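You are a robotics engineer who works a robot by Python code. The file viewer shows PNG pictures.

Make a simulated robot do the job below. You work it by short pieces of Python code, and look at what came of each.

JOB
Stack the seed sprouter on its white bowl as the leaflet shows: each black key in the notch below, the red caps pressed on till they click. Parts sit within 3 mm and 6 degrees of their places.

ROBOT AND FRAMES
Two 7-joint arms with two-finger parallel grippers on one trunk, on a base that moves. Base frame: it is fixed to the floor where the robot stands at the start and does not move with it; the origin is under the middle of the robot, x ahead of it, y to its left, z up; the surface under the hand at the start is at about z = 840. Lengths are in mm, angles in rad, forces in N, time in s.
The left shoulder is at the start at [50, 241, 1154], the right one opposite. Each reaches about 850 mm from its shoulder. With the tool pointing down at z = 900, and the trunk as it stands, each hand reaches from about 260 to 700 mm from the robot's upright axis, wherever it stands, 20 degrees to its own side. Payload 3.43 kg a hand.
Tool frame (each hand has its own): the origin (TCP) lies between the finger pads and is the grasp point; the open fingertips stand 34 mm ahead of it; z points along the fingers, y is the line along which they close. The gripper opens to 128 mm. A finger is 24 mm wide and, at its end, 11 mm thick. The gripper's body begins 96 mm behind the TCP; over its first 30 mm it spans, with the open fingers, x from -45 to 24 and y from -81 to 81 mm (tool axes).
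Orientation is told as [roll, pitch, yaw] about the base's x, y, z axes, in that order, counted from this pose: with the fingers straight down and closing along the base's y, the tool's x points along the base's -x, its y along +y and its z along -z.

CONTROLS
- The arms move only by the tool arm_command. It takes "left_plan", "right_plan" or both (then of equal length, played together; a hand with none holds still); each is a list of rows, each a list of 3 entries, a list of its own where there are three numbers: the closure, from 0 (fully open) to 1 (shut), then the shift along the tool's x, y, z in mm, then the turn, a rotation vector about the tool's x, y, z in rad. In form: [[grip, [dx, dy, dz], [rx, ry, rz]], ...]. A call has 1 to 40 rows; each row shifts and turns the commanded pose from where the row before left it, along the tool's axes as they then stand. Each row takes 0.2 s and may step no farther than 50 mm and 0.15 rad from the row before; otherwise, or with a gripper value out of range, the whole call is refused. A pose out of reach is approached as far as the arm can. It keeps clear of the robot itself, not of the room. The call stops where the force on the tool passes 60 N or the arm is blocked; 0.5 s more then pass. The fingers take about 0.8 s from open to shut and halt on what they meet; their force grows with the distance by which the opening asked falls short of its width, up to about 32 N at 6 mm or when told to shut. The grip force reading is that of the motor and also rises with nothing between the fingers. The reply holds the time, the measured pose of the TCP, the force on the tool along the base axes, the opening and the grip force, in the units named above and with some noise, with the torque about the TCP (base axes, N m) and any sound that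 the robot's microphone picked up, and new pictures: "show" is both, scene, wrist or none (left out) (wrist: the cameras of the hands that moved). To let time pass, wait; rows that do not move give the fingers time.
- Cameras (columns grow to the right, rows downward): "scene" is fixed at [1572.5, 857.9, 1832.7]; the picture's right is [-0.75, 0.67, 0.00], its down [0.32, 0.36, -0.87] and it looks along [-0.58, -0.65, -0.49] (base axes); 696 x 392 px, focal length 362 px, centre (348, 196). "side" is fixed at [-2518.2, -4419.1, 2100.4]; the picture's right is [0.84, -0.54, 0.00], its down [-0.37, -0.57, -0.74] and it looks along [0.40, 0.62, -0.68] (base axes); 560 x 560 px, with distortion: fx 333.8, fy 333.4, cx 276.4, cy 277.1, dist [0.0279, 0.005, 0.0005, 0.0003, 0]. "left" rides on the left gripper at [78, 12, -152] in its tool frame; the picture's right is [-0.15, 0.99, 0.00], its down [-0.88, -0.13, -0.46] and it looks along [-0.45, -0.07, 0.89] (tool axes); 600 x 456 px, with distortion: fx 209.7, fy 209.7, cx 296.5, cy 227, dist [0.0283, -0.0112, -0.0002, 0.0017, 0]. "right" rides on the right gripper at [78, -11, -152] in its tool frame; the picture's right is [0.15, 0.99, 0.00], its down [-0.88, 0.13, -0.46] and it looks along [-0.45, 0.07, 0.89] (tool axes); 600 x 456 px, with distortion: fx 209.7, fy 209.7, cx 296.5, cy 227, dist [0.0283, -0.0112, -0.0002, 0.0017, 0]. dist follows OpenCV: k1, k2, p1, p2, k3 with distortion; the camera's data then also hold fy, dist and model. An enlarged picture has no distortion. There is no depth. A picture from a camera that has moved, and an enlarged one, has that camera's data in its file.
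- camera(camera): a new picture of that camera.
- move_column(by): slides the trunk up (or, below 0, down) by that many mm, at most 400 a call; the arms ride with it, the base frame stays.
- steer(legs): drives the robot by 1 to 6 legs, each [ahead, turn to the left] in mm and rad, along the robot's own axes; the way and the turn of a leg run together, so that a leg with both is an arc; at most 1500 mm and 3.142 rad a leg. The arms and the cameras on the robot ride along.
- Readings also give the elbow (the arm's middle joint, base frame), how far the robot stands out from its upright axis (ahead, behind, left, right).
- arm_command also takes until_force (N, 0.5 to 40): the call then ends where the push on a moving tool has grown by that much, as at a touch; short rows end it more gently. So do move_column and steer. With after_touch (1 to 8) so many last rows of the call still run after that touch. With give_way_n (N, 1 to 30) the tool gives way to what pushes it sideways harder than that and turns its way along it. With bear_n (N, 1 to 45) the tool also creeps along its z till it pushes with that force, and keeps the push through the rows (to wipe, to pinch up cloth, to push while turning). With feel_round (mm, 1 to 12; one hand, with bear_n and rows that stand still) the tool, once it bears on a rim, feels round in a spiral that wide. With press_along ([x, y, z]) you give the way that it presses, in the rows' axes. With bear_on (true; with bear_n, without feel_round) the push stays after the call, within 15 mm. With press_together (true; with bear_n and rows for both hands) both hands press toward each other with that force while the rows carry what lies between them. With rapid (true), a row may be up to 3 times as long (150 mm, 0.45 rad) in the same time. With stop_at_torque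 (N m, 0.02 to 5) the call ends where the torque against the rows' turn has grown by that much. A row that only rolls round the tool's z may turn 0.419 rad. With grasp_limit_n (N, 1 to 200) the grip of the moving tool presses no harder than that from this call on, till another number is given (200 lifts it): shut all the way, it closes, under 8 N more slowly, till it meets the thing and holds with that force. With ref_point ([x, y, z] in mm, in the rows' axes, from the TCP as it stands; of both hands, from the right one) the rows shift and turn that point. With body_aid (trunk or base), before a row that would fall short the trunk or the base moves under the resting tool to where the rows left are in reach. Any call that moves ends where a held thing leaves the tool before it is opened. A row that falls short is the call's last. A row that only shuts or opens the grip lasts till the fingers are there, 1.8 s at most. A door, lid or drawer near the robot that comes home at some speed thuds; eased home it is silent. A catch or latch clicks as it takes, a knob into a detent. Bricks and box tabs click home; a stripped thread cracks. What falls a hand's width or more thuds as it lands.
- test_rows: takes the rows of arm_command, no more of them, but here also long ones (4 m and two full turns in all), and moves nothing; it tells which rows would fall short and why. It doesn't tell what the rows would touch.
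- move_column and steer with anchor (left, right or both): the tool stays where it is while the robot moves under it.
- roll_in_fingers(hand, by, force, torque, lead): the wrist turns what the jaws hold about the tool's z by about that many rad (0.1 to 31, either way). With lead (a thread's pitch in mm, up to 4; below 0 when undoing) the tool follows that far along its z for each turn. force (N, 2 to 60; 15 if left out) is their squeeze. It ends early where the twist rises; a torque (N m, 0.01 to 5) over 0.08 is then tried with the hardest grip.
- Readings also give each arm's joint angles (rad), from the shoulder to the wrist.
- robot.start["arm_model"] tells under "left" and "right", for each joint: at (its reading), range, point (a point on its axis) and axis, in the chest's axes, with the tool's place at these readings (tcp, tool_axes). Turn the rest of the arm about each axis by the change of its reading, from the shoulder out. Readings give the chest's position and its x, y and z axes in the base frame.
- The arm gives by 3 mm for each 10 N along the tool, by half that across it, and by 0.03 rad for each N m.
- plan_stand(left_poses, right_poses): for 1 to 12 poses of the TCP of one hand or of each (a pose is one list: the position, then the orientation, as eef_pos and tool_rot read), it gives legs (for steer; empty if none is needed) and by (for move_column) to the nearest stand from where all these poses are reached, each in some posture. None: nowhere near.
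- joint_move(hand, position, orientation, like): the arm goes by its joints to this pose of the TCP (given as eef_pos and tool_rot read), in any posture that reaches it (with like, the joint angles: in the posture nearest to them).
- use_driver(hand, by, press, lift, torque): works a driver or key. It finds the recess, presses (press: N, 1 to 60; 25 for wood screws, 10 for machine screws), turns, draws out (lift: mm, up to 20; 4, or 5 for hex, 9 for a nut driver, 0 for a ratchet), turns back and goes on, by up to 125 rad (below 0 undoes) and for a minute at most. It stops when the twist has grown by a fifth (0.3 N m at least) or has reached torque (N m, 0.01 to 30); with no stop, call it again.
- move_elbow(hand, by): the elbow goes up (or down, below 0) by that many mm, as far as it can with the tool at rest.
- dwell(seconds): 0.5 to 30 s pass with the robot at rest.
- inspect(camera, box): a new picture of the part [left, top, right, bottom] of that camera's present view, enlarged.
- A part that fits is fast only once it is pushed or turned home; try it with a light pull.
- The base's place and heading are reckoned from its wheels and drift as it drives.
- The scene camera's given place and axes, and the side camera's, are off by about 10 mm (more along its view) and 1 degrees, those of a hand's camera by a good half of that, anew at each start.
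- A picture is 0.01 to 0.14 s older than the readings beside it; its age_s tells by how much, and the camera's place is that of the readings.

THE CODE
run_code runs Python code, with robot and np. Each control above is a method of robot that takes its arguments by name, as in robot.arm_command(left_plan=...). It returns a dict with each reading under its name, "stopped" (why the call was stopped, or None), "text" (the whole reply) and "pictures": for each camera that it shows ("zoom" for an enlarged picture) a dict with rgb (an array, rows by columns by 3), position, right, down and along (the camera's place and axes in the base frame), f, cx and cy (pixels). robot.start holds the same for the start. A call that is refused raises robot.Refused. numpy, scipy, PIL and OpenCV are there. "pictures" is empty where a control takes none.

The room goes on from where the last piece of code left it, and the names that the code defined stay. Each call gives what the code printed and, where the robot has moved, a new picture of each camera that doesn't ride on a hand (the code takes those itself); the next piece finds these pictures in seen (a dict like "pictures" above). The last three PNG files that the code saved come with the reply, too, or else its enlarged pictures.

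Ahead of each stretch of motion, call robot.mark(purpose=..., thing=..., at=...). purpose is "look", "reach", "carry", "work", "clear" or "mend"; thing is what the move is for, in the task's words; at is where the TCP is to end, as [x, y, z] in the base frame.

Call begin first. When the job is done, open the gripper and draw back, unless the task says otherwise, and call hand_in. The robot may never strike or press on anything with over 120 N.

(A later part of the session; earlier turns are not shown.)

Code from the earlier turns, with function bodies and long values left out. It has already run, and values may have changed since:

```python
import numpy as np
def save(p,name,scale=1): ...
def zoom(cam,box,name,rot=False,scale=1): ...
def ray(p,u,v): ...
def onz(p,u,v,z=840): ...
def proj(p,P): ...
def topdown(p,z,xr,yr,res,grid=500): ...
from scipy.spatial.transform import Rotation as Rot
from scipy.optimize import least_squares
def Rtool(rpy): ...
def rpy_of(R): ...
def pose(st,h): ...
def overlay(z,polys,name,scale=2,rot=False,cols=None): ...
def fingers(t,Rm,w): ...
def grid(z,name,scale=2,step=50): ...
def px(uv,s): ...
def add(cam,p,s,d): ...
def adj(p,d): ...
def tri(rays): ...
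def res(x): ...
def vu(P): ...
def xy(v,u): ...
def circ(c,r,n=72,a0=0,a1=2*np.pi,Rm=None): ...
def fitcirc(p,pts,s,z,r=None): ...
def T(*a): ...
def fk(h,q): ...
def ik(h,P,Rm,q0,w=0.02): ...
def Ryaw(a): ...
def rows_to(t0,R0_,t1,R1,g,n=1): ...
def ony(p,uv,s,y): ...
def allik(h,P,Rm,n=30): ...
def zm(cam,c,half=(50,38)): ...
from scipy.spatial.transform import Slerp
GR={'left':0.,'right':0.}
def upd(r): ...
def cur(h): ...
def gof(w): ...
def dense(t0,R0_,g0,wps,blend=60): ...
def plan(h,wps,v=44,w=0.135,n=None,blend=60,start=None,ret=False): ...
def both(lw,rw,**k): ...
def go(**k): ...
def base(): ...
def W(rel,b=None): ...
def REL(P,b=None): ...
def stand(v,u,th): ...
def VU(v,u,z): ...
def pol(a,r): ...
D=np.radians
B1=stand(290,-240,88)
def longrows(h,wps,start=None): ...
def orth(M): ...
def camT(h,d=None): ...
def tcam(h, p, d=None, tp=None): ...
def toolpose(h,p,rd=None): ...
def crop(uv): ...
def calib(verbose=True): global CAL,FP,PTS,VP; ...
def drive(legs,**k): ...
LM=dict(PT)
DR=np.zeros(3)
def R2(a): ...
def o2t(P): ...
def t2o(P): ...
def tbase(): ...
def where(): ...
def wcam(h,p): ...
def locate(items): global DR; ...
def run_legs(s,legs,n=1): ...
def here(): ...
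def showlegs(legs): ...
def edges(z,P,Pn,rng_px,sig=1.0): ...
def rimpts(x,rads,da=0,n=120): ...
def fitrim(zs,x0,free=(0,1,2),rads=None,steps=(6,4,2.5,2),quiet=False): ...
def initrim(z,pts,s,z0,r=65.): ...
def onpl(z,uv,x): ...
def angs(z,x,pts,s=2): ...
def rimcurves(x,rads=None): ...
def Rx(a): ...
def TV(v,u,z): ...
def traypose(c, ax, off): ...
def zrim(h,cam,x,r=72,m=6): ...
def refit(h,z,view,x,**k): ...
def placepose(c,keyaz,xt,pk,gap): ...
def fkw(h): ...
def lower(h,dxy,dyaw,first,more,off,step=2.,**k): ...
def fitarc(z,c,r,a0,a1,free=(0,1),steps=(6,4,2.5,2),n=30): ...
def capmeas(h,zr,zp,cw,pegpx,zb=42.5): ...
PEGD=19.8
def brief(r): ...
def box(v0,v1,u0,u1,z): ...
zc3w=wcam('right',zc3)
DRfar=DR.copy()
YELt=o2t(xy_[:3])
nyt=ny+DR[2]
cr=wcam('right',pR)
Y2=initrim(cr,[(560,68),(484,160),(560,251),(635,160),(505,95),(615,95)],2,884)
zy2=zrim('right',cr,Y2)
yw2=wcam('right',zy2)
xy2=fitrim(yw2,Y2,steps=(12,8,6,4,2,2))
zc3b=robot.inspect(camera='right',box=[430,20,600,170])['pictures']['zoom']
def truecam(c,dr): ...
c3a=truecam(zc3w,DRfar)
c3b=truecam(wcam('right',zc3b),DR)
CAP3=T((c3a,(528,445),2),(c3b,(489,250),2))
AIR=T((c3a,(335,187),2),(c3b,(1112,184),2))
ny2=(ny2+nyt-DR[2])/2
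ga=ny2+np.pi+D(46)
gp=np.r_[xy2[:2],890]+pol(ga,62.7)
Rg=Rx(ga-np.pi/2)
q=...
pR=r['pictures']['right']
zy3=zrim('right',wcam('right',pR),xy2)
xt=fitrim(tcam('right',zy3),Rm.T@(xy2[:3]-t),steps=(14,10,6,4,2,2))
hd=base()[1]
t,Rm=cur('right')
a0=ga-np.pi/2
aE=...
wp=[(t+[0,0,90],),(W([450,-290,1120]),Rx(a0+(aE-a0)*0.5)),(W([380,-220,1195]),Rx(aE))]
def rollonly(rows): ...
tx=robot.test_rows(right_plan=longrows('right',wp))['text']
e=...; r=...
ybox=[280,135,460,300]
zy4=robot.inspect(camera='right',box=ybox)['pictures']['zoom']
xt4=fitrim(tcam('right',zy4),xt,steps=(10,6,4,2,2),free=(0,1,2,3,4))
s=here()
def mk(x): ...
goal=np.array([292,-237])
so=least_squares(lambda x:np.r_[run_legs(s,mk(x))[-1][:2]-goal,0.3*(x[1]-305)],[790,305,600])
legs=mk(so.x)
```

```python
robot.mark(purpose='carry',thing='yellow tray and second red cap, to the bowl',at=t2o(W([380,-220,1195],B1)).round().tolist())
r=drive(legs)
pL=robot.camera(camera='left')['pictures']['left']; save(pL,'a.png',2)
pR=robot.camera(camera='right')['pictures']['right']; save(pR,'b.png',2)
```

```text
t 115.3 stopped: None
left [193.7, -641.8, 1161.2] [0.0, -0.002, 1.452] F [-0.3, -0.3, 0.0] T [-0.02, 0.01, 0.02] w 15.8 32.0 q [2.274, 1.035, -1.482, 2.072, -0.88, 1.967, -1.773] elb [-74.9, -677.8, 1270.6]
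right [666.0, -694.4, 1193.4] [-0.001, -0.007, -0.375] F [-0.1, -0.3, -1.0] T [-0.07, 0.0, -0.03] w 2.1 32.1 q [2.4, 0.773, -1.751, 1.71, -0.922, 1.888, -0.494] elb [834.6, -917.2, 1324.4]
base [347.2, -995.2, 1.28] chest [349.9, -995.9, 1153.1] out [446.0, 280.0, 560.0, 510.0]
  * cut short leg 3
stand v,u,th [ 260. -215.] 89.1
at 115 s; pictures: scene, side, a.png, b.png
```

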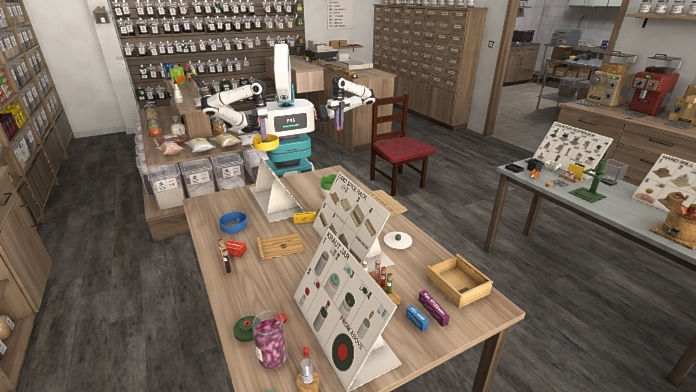

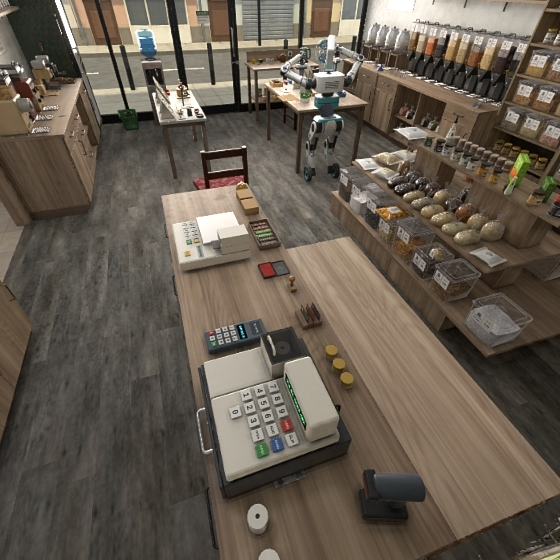

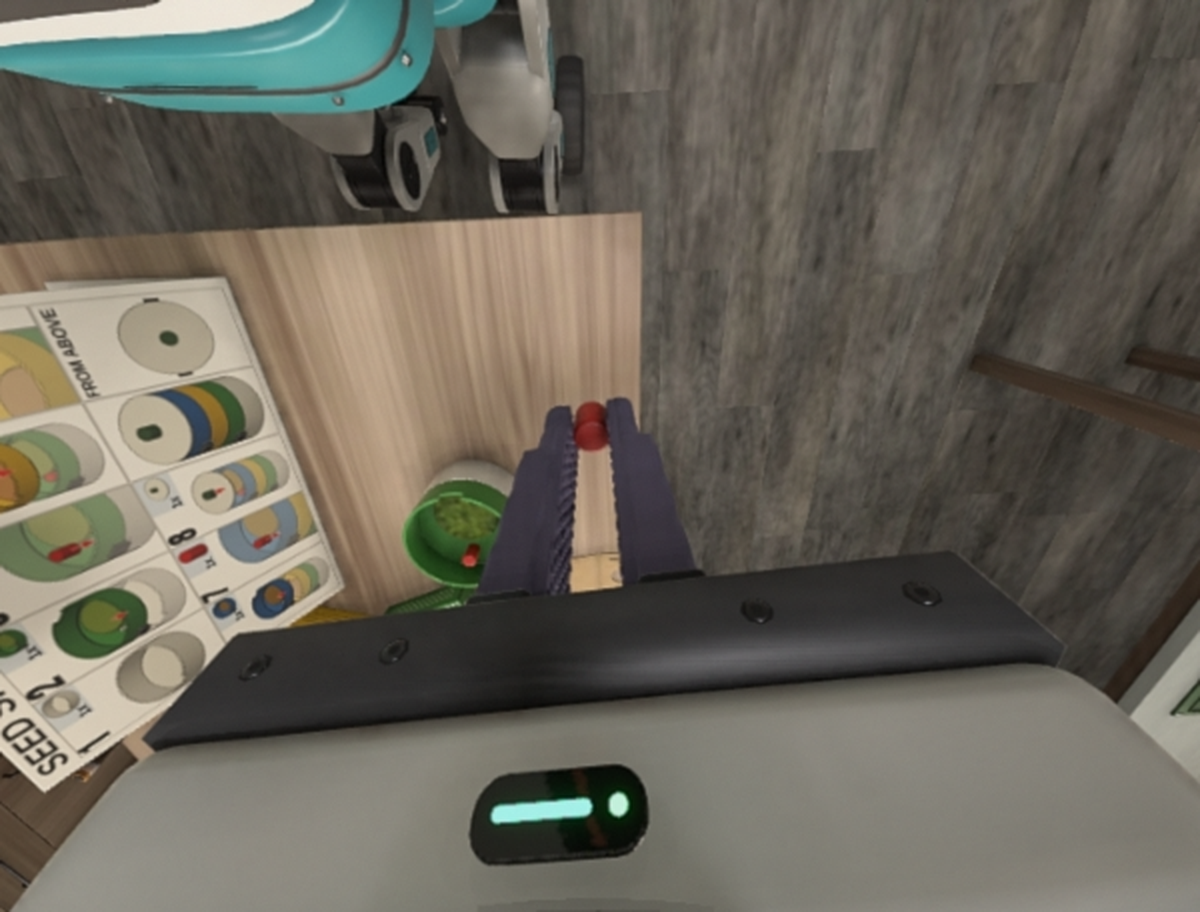

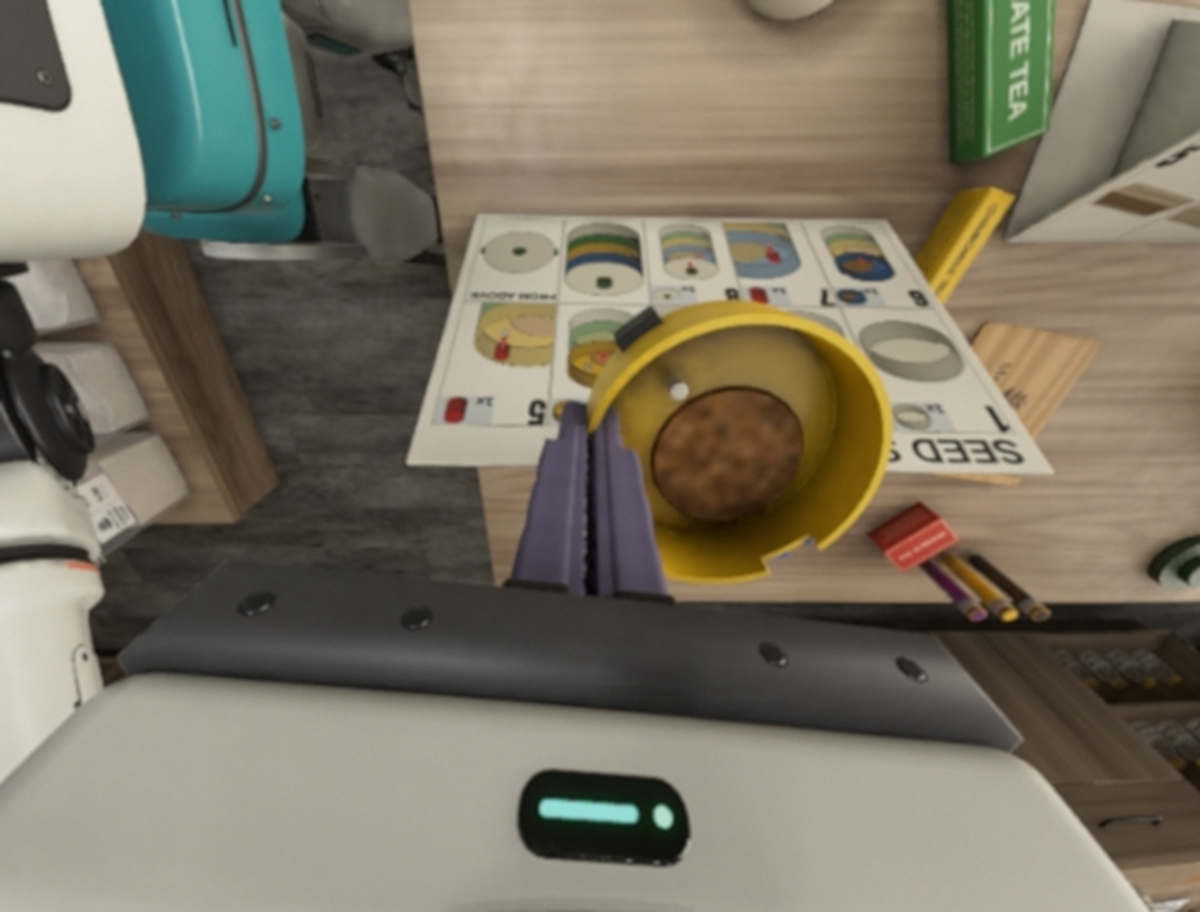

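```python
STK=np.array([-33.1,-18.3,0])+np.r_[R2(D(0.31))@np.array([444.8,-517.0]),0]; STKaz=D(75.8+0.31)
cl=wcam('left',pL);cr=wcam('right',pR)
locate([(cl,px((641,211),2),LM['c2']),(cl,px((226,277),2),LM['sprBR']),(cr,px((479,214),2),LM['sprBR']),(cr,px((1006,239),2),LM['spBm'])])
cg=t2o(STK+[0,0,927.2]); z20=zrim('left',cl,cg); l20=wcam('left',z20); x20=fitrim(l20,cg,steps=(14,10,6,4,2,2)); print(cg); overlay(l20,rimcurves(x20),'a.png')
zy5=robot.inspect(camera='right',box=ybox)['pictures']['zoom']; yt5=tcam('right',zy5)
xt5=fitrim(yt5,xt4,steps=(4,2,2),free=(0,1,2,3,4)); grid(zy5,'b.png')
kn=angs(yt5,xt5,[(683,833),(822,764)]); xx=xt5.copy(); xx[2]+=PEGD; kp=angs(yt5,xx,[(437,334),(437,334)]); xx[2]=xt5[2]+24; kk=angs(yt5,xx,[(284,224),(396,143)])
```

```text
drift [ 18.  -70.9] -0.72 res [-0.4 -1.2 -0.4 -0.8 -0.7  0.5  1.4  1.5]
stand v,u,th [ 281. -210.] 86.4
rim [ 404.1  -457.12  927.76] tilt [0. 0.] n 151 med 0.22
[ 402.302 -456.999  927.2  ]
rim [ 0.4  62.86  6.  ] tilt [-0.002 -0.001] n 191 med 0.3
 pts r [64.5 64.5] dir 135.05 width 26.5
 pts r [36.3 36.3] dir -45.39 width 0.0
 pts r [65.4 65.4] dir -44.86 width 20.8
at 115 s; pictures: a.png, b.png
```

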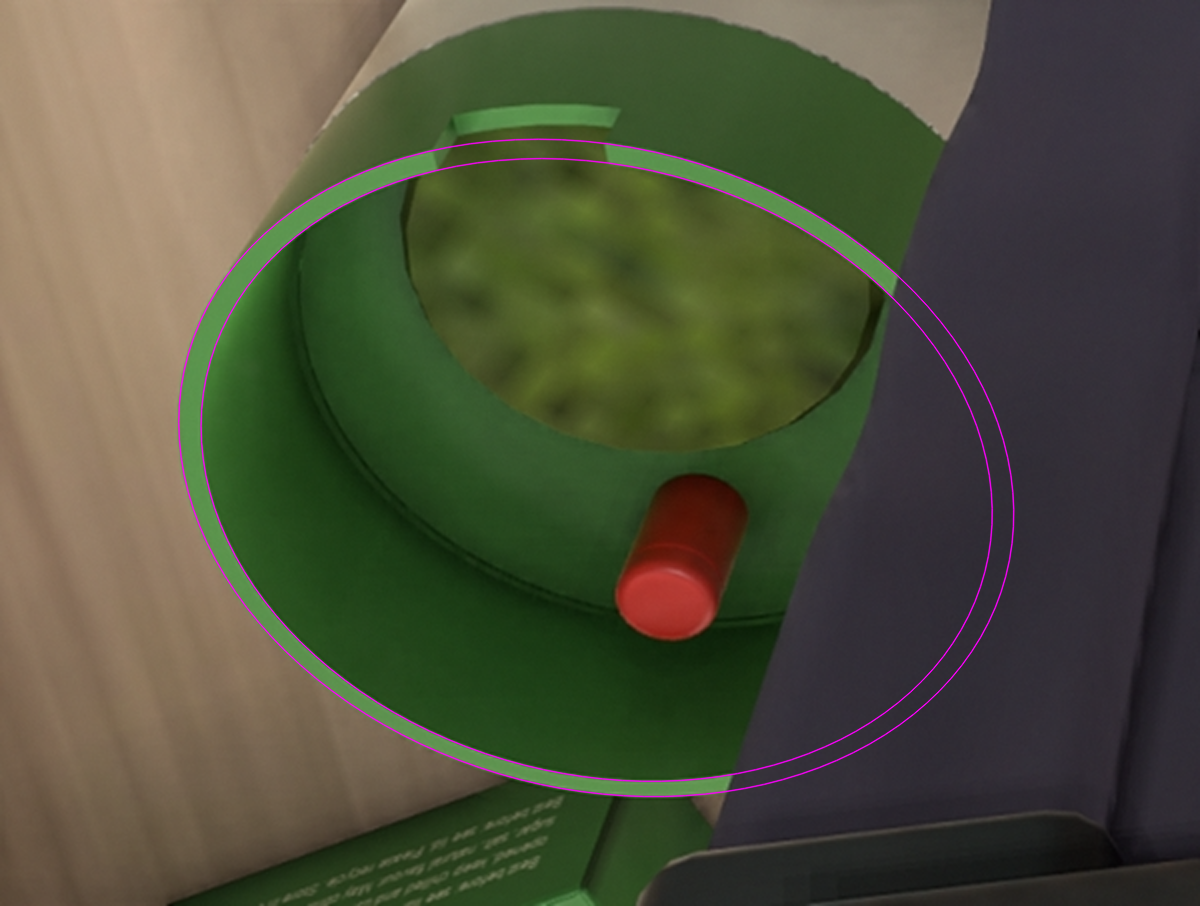

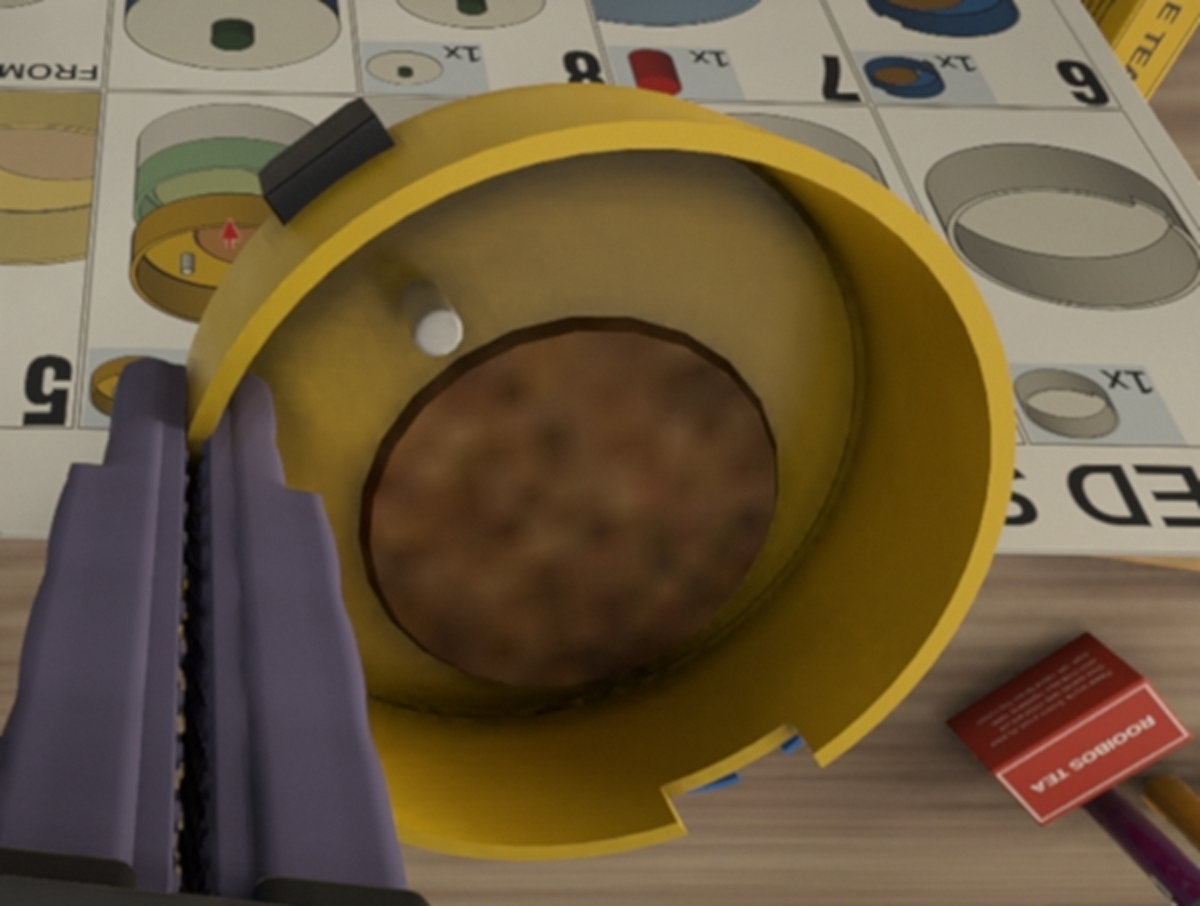

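```python
ng=angs(l20,x20,[(434,151),(605,144)]); print(np.degrees(STKaz-DR[2])-180)
cg=np.r_[x20[:2],927.4]
tp,Rp=placepose(cg,ng,xt5,D(-45.0),12); t,Rm=cur('right'); hd=base()[1]
mid=t+0.35*(tp-t); mid[2]=t[2]-15
Rmid=Slerp([0,1],Rot.from_matrix([Rm,Rp]))(0.45).as_matrix()
wpR=[(mid,Rmid),(tp+[0,0,45],Rp),(tp,)]; wpL=[(W([420,290,1085]),Ryaw(hd+D(10)))]
k=both(wpL,wpR,blend=35,v=40)
tx=robot.test_rows(**k)['text']; print(tx); assert 'every row' in tx
robot.mark(purpose='carry',thing='yellow tray',at=(tp-[0,0,19]).round().tolist())
r=go(**k,show='wrist'); pR=r['pictures']['right'];pL=r['pictures']['left']
zy6=robot.inspect(camera='right',box=[270,120,420,235])['pictures']['zoom']; grid(zy6,'a.png')
t,Rm=toolpose('right',pR,cur('right')); ct=t+Rm@xt5[:3]; print('tray centre',ct)
z21=zrim('left',wcam('left',pL),cg+[0,0,28],r=88); l21=wcam('left',z21)
xu=fitrim(l21,ct,steps=(12,8,6,4,2,2)); xl=fitrim(l21,cg,free=(0,1),steps=(8,6,4,2,2)); overlay(l21,[circ(xu[:3],65),circ(xl[:3],65)],'b.png'); grid(z21,'c.png')
```

```text
pts r [64.8 64.8] dir -103.19 width 25.6
-103.1714059264918
every row is in reach
t 118.2 stopped: None
left [191.5, -507.6, 1084.7] [0.0, -0.002, 1.452] F [-0.4, 0.1, -0.5] T [0.0, 0.01, 0.02] w 15.8 31.9 q [2.016, 1.0, -1.602, 1.799, -1.253, 1.847, -2.133] elb [-57.1, -647.8, 1231.8]
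right [438.8, -509.5, 989.2] [0.002, 0.005, 0.554] F [0.1, -0.8, -1.0] T [-0.04, -0.04, 0.02] w 2.1 31.8 q [1.854, -0.03, -1.763, 1.141, -1.229, 1.506, -1.279] elb [652.7, -721.4, 1238.2]
base [347.2, -995.2, 1.28] chest [349.6, -996.1, 1153.0] out [553.0, 280.0, 554.0, 293.0]
  * left joints allow a turn about the tool's z of [0.873, -5.236]
  * right joints allow a turn about the tool's z of [4.538, -1.745]
tray centre [ 405.138 -455.532  983.375]
rim [ 406.71 -454.31  984.52] tilt [0. 0.] n 195 med 0.28
rim [ 404.59 -456.27  927.4 ] tilt [0. 0.] n 117 med 0.26
at 118 s; pictures: scene, side, a.png, b.png, c.png
```

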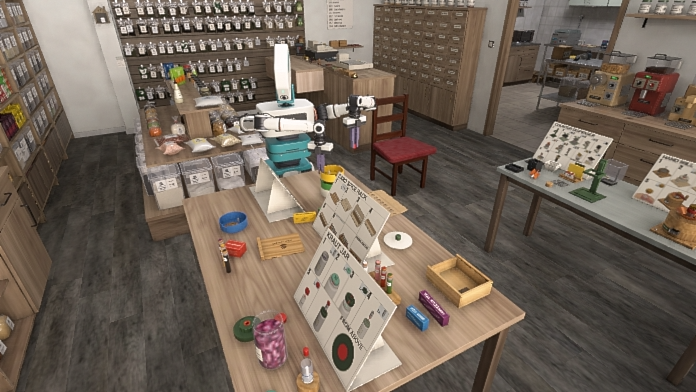

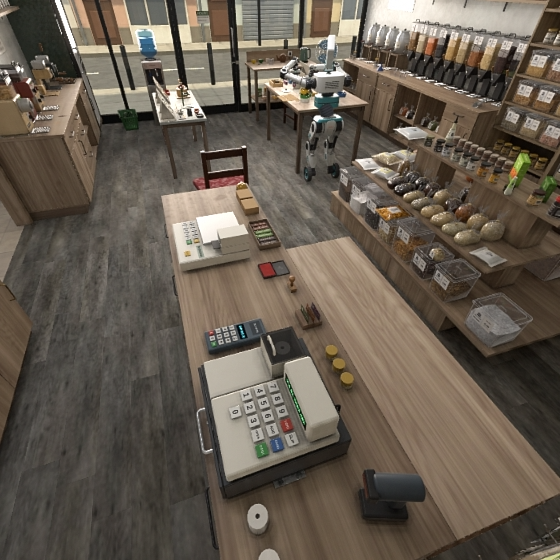

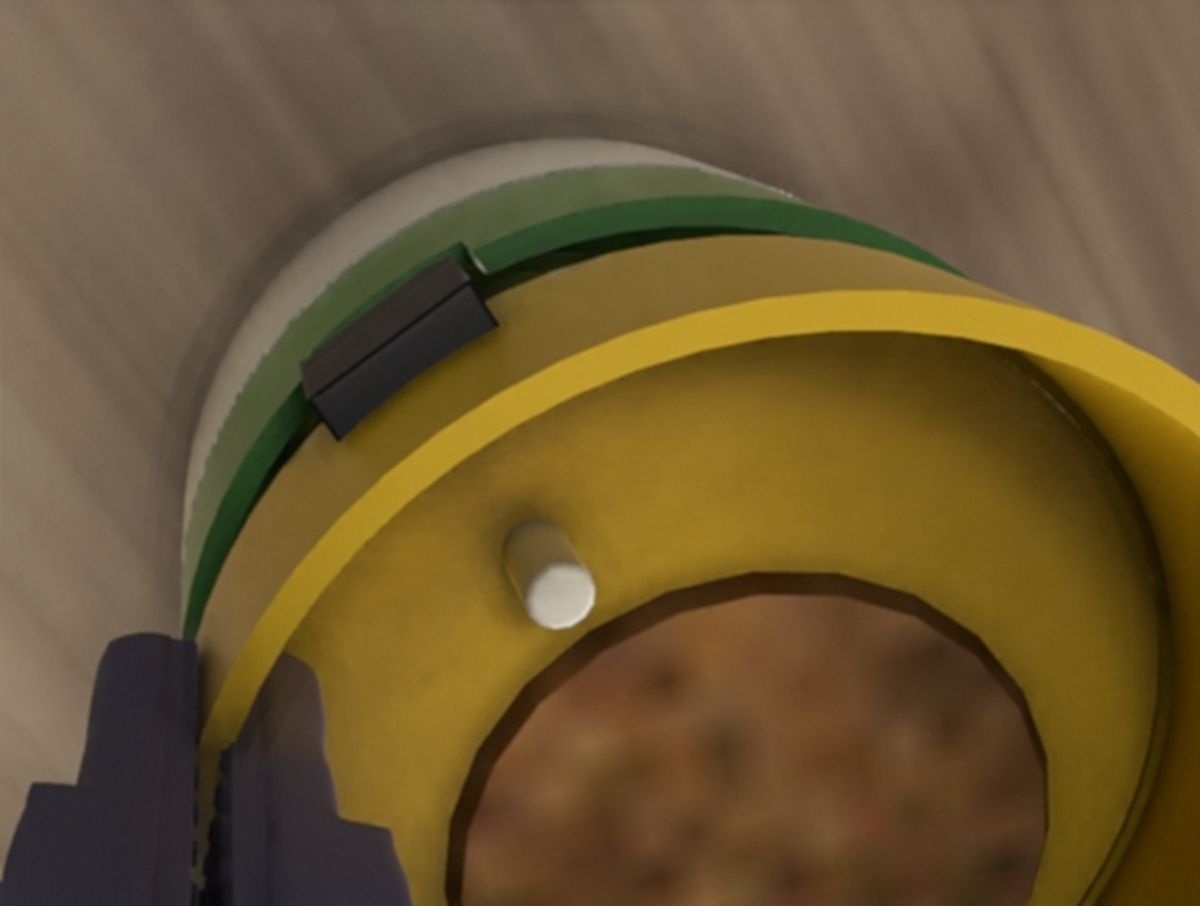

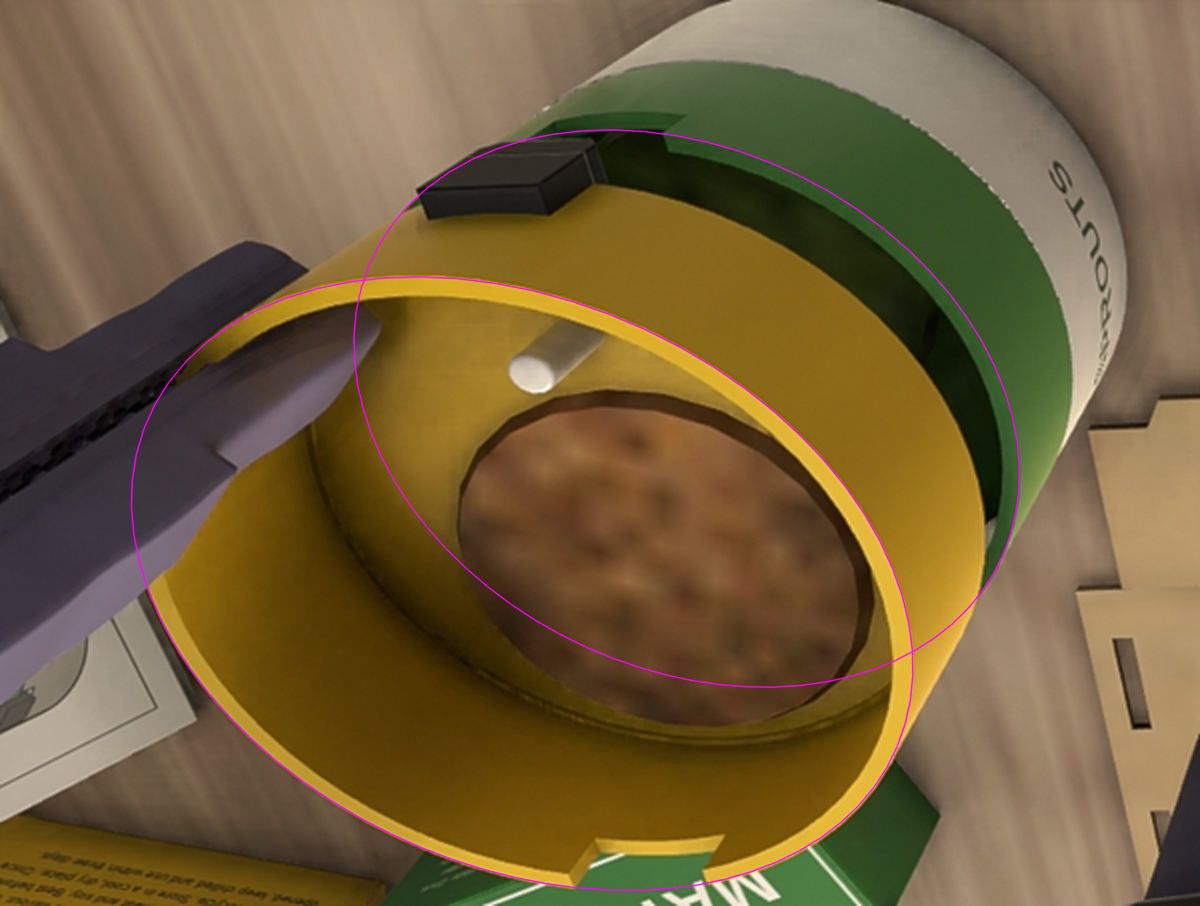

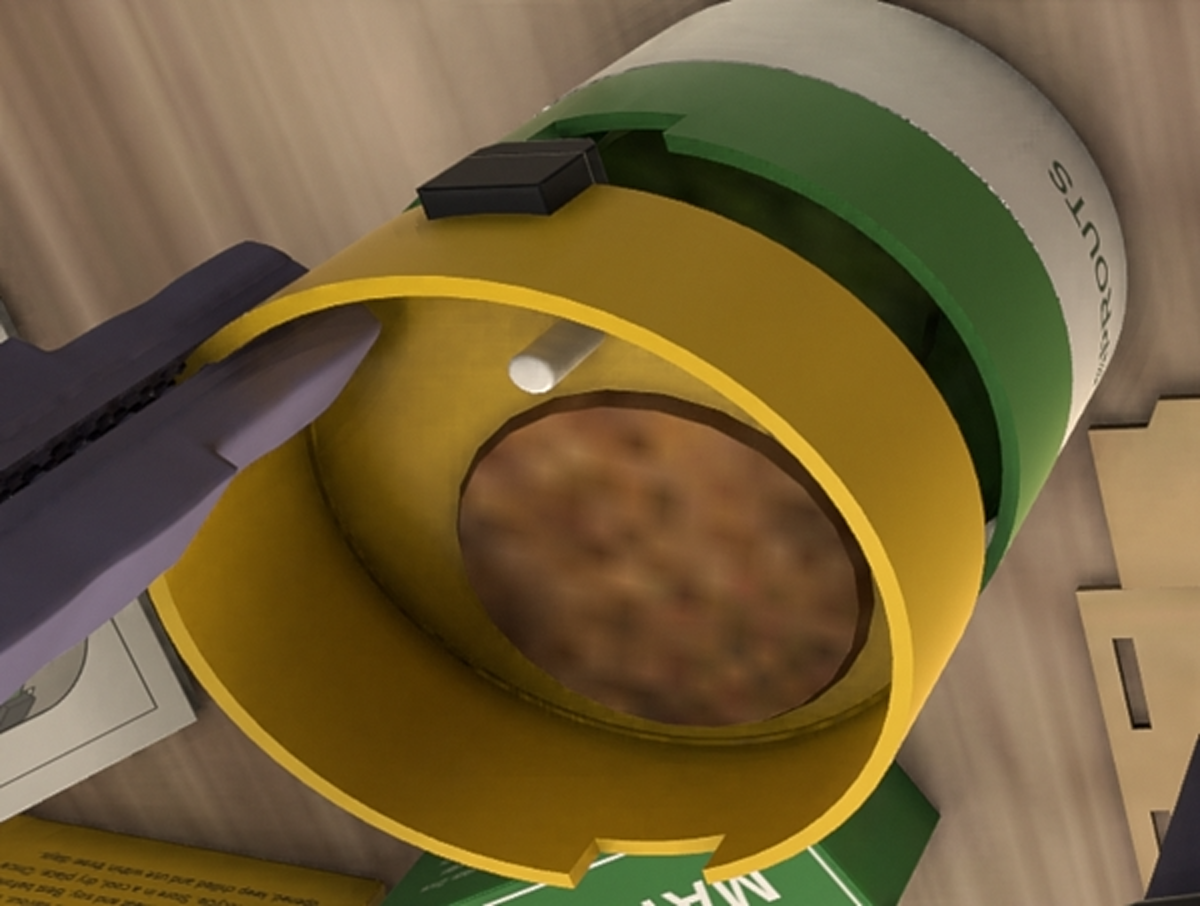

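```python
yt6=tcam('right',zy6); t,Rm=toolpose('right',pR,cur('right'))
for dz in (56,57):
    x0=np.r_[xt5[:2]+(Rm.T@np.r_[xl[:2]-xu[:2],0])[:2],xt5[2]+dz]
    xa=fitarc(yt6,x0,65,-25,12,steps=(5,3,2)); 
    xa=fitrim(yt6,x0,free=(0,1),steps=(5,3,2,2)); print(' lower-upper (base)',Rm@np.r_[xa[:2]-xt5[:2],0])
    angs(yt6,xa,[(473,250),(473,250)])
xa2=fitarc(yt6,xa[:3]+[0,0,38],65,-85,0,steps=(5,3,2)); print(Rm@np.r_[xa2[:2]-xt5[:2],0])
overlay(yt6,rimcurves(xa)+[circ(xa2[:3],65)],'a.png')
angs(l21,xu,[(572,888),(705,883)]); angs(l21,xl,[(665,133),(665,133)]); fitrim(l21,xu,free=(0,1,2,3,4)); fitrim(l21,xl,free=(0,1,2))
```

```text
arc [ 2.63 61.49 62.   65.  ] 30 0.11
rim [ 2.65 61.89 62.  ] tilt [0. 0.] n 77 med 0.47
 lower-upper (base) [-1.404 -2.013  0.009]
 pts r [65.1 65.1] dir -33.8 width 0.0
arc [ 2.57 61.79 63.   65.  ] 30 0.09
rim [ 2.54 62.02 63.  ] tilt [0. 0.] n 79 med 0.4
 lower-upper (base) [-1.379 -1.847  0.009]
 pts r [65.1 65.1] dir -33.77 width 0.0
arc [  2.73  61.84 101.    65.  ] 30 0.22
[-1.444 -2.094  0.009]
 pts r [65.3 65. ] dir 76.26 width 25.6
 pts r [65.1 65.1] dir -114.89 width 0.0
rim [ 406.48 -454.48  984.82] tilt [0.002 0.003] n 197 med 0.26
rim [ 403.46 -457.08  929.54] tilt [0. 0.] n 131 med 0.36
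at 118 s; pictures: a.png
```

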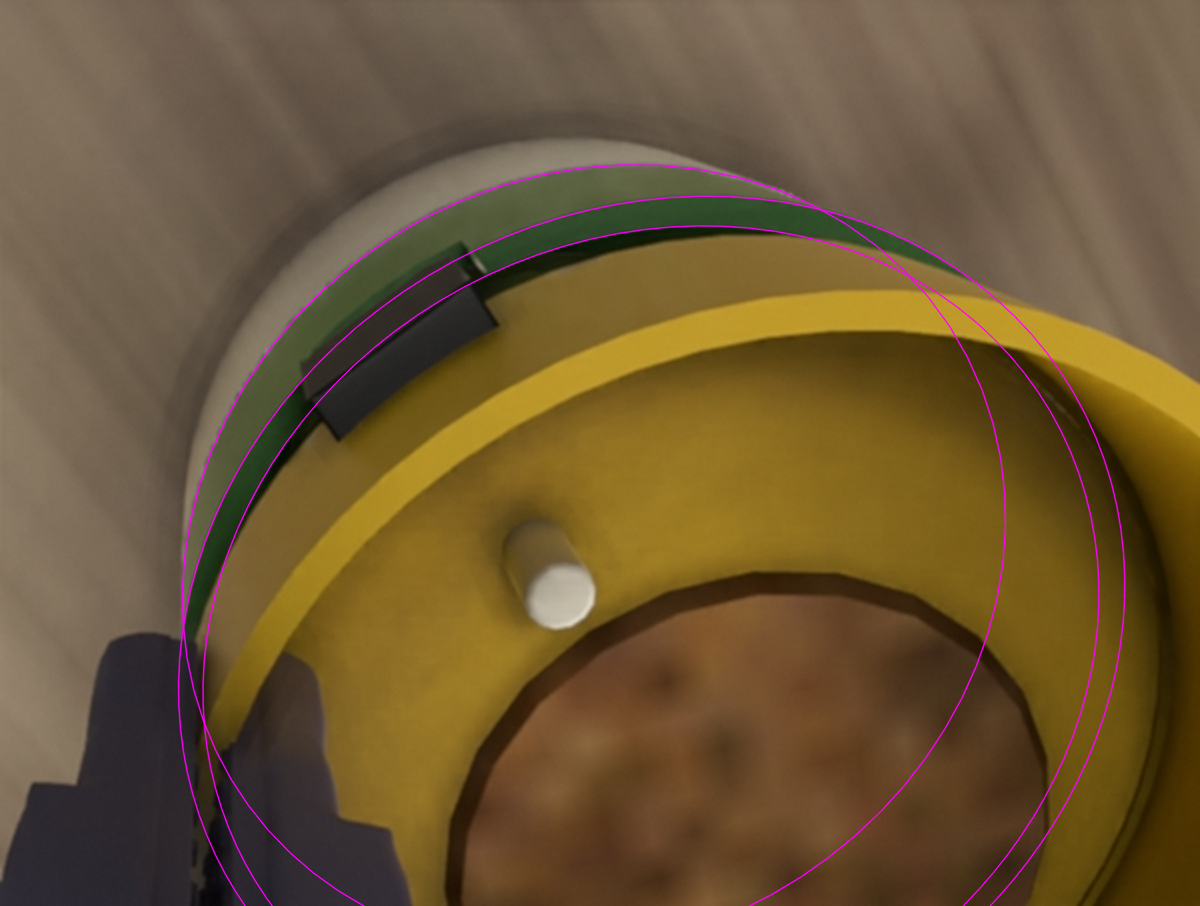

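```python
z0=cur('right')[0][2]
r=lower('right',[-1.7,-1.95],D(0.15),9,14,xt5,until_force=4)
print('sank',z0-cur('right')[0][2])
z22=zrim('left',wcam('left',pL),cg+[0,0,28],r=88); l22=wcam('left',z22)
xu2=fitrim(l22,xu[:3]+[-1.7,-1.95,-(z0-cur('right')[0][2])],steps=(10,6,4,2,2)); fitrim(l22,xu2,free=(0,1,2,3,4)); grid(z22,'a.png')
```

```text
t 120.8 stopped: stopped in row 9 (right hand): the force on the tool changed by as much as was asked; the commanded pose now lies on the row's line, as far along as the tool got
left [191.5, -508.1, 1084.8] [0.0, -0.002, 1.452] F [-0.9, -0.5, -0.2] T [0.03, -0.01, -0.03] w 15.8 31.7 q [2.016, 1.002, -1.602, 1.799, -1.253, 1.847, -2.133] elb [-57.1, -647.8, 1231.8]
right [437.4, -510.5, 971.4] [0.002, 0.003, 0.554] F [-0.3, -0.7, 0.8] T [-0.04, -0.05, -0.04] w 2.1 32.3 q [1.826, -0.03, -1.78, 1.164, -1.25, 1.475, -1.262] elb [653.3, -720.2, 1227.7]
base [347.2, -995.2, 1.28] chest [349.6, -996.3, 1153.0] out [551.0, 280.0, 555.0, 293.0]
  * right joints allow a turn about the tool's z of [4.538, -1.745]
  * stopped in row 9 (right hand) the force on the tool changed by as much as was asked; the commanded pose now lies on the row's line, as far along as the tool got
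sank 17.800000000000068
rim [ 404.73 -456.56  965.57] tilt [0. 0.] n 199 med 0.28
rim [ 404.64 -456.61  965.72] tilt [0.004 0.003] n 200 med 0.28
at 121 s; pictures: scene, side, a.png
```

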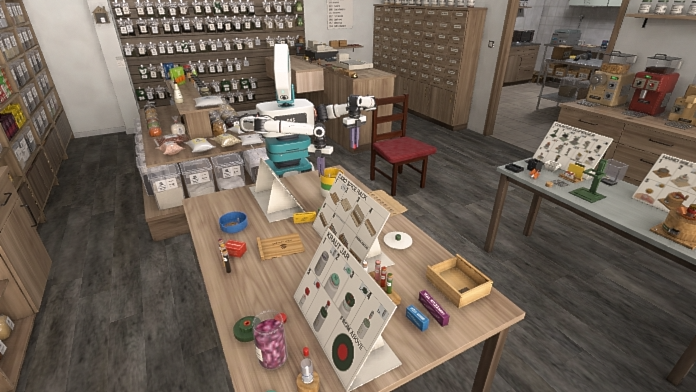

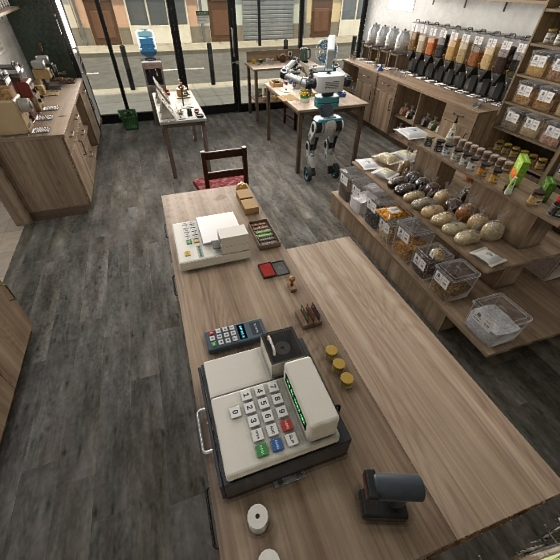

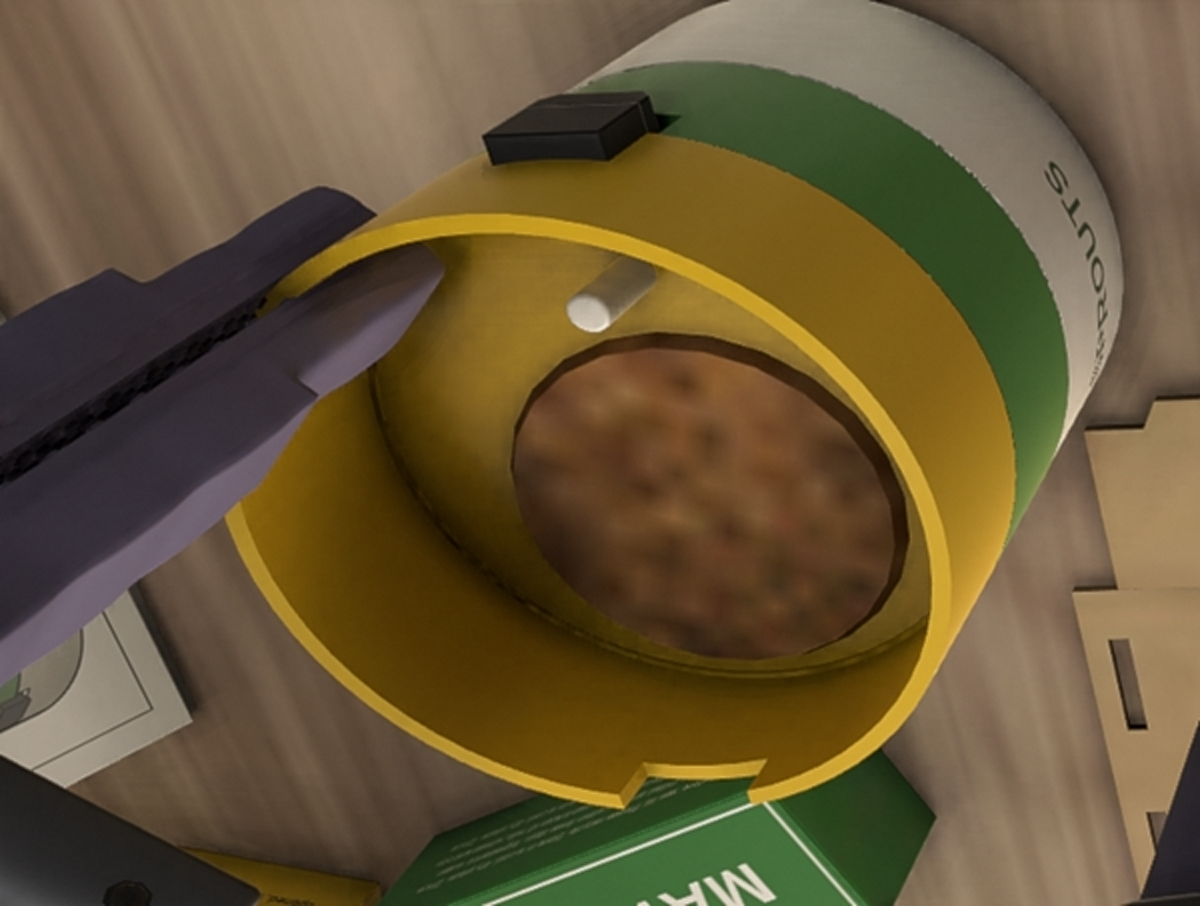

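```python
cy_=np.r_[xu2[:2],965.5]; kaz=D(76.3)+np.pi; peg=cy_+pol(kaz,36.1)+[0,0,-PEGD]
t,Rm=cur('right'); hd=base()[1]
robot.mark(purpose='clear',thing='yellow tray',at=W([350,-260,1175]).round().tolist())
r=go(right_plan=[[gof(26),[0,0,0],[0,0,0]]])
wpR=[(t+[0,0,70],),(W([420,-70,1160]),Ryaw(hd+D(-95))),(W([350,-260,1175]),Ryaw(hd+D(-135)))]
rr=plan('right',wpR,blend=35)
wpL=[(peg+[0,0,42.5+45],Rx(kaz))]
ll=plan('left',wpL)
ll=[[GR['left'],[0,0,0],[0,0,0]]]*8+ll
n=max(len(ll),len(rr)); ll+=[[GR['left'],[0,0,0],[0,0,0]]]*(n-len(ll)); rr+=[[GR['right'],[0,0,0],[0,0,0]]]*(n-len(rr))
tx=robot.test_rows(left_plan=ll,right_plan=rr)['text']; print(n,tx)
assert 'every row' in tx
robot.mark(purpose='carry',thing='second red cap',at=(peg+[0,0,23]).round().tolist())
r=go(left_plan=ll,right_plan=rr,show='wrist')
pL=r['pictures']['left']; pR=r['pictures']['right']
z8=zrim('left',wcam('left',pL),cy_); l8=wcam('left',z8); x8=fitrim(l8,cy_,steps=(12,8,6,4,2,2)); overlay(l8,rimcurves(x8),'a.png')
z8p=zm('left',(297,210)); grid(z8p,'b.png')
zs=robot.inspect(camera='scene',box=[255,90,365,200])['pictures']['zoom']; grid(zs,'c.png',2)
```

```text
t 121.3 stopped: None
left [191.5, -508.0, 1084.9] [0.0, -0.002, 1.452] F [-0.1, 0.9, -0.3] T [0.01, -0.01, -0.01] w 15.8 32.4 q [2.016, 1.002, -1.602, 1.799, -1.253, 1.847, -2.133] elb [-57.1, -647.8, 1231.8]
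right [437.5, -510.5, 971.4] [0.002, 0.003, 0.554] F [0.0, -1.1, 0.7] T [-0.02, 0.0, 0.0] w 25.8 0.1 q [1.826, -0.03, -1.78, 1.162, -1.25, 1.475, -1.262] elb [653.3, -720.2, 1227.7]
base [347.2, -995.2, 1.28] chest [349.6, -996.3, 1153.0] out [551.0, 280.0, 555.0, 293.0]
  * left_mean force [-0.08, 0.28, 0.16]
  * right_mean force [-0.34, -0.17, 0.2]
  * right joints allow a turn about the tool's z of [4.538, -1.745]
16 every row is in reach
t 125.0 stopped: None
left [397.0, -493.7, 1032.3] [0.002, 0.0, 1.333] F [0.4, 0.5, -0.3] T [0.0, 0.02, 0.04] w 15.8 32.1 q [1.859, 0.41, -1.628, 1.456, -1.314, 1.658, -2.042] elb [110.8, -580.1, 1235.6]
right [694.7, -736.0, 1174.7] [0.003, 0.008, -1.072] F [-0.3, 0.1, -0.8] T [-0.01, 0.0, 0.0] w 25.8 0.2 q [2.492, 0.946, -1.836, 1.885, -0.913, 1.869, 0.183] elb [861.3, -966.1, 1309.6]
base [347.2, -995.2, 1.28] chest [350.0, -997.8, 1155.3] out [543.0, 280.0, 409.0, 549.0]
  * left joints allow a turn about the tool's z of [0.873, -5.411]
  * right joints allow a turn about the tool's z of [2.967, -3.142]
rim [ 403.7  -457.78  964.88] tilt [0. 0.] n 178 med 0.28
at 125 s; pictures: scene, side, a.png, b.png, c.png
```

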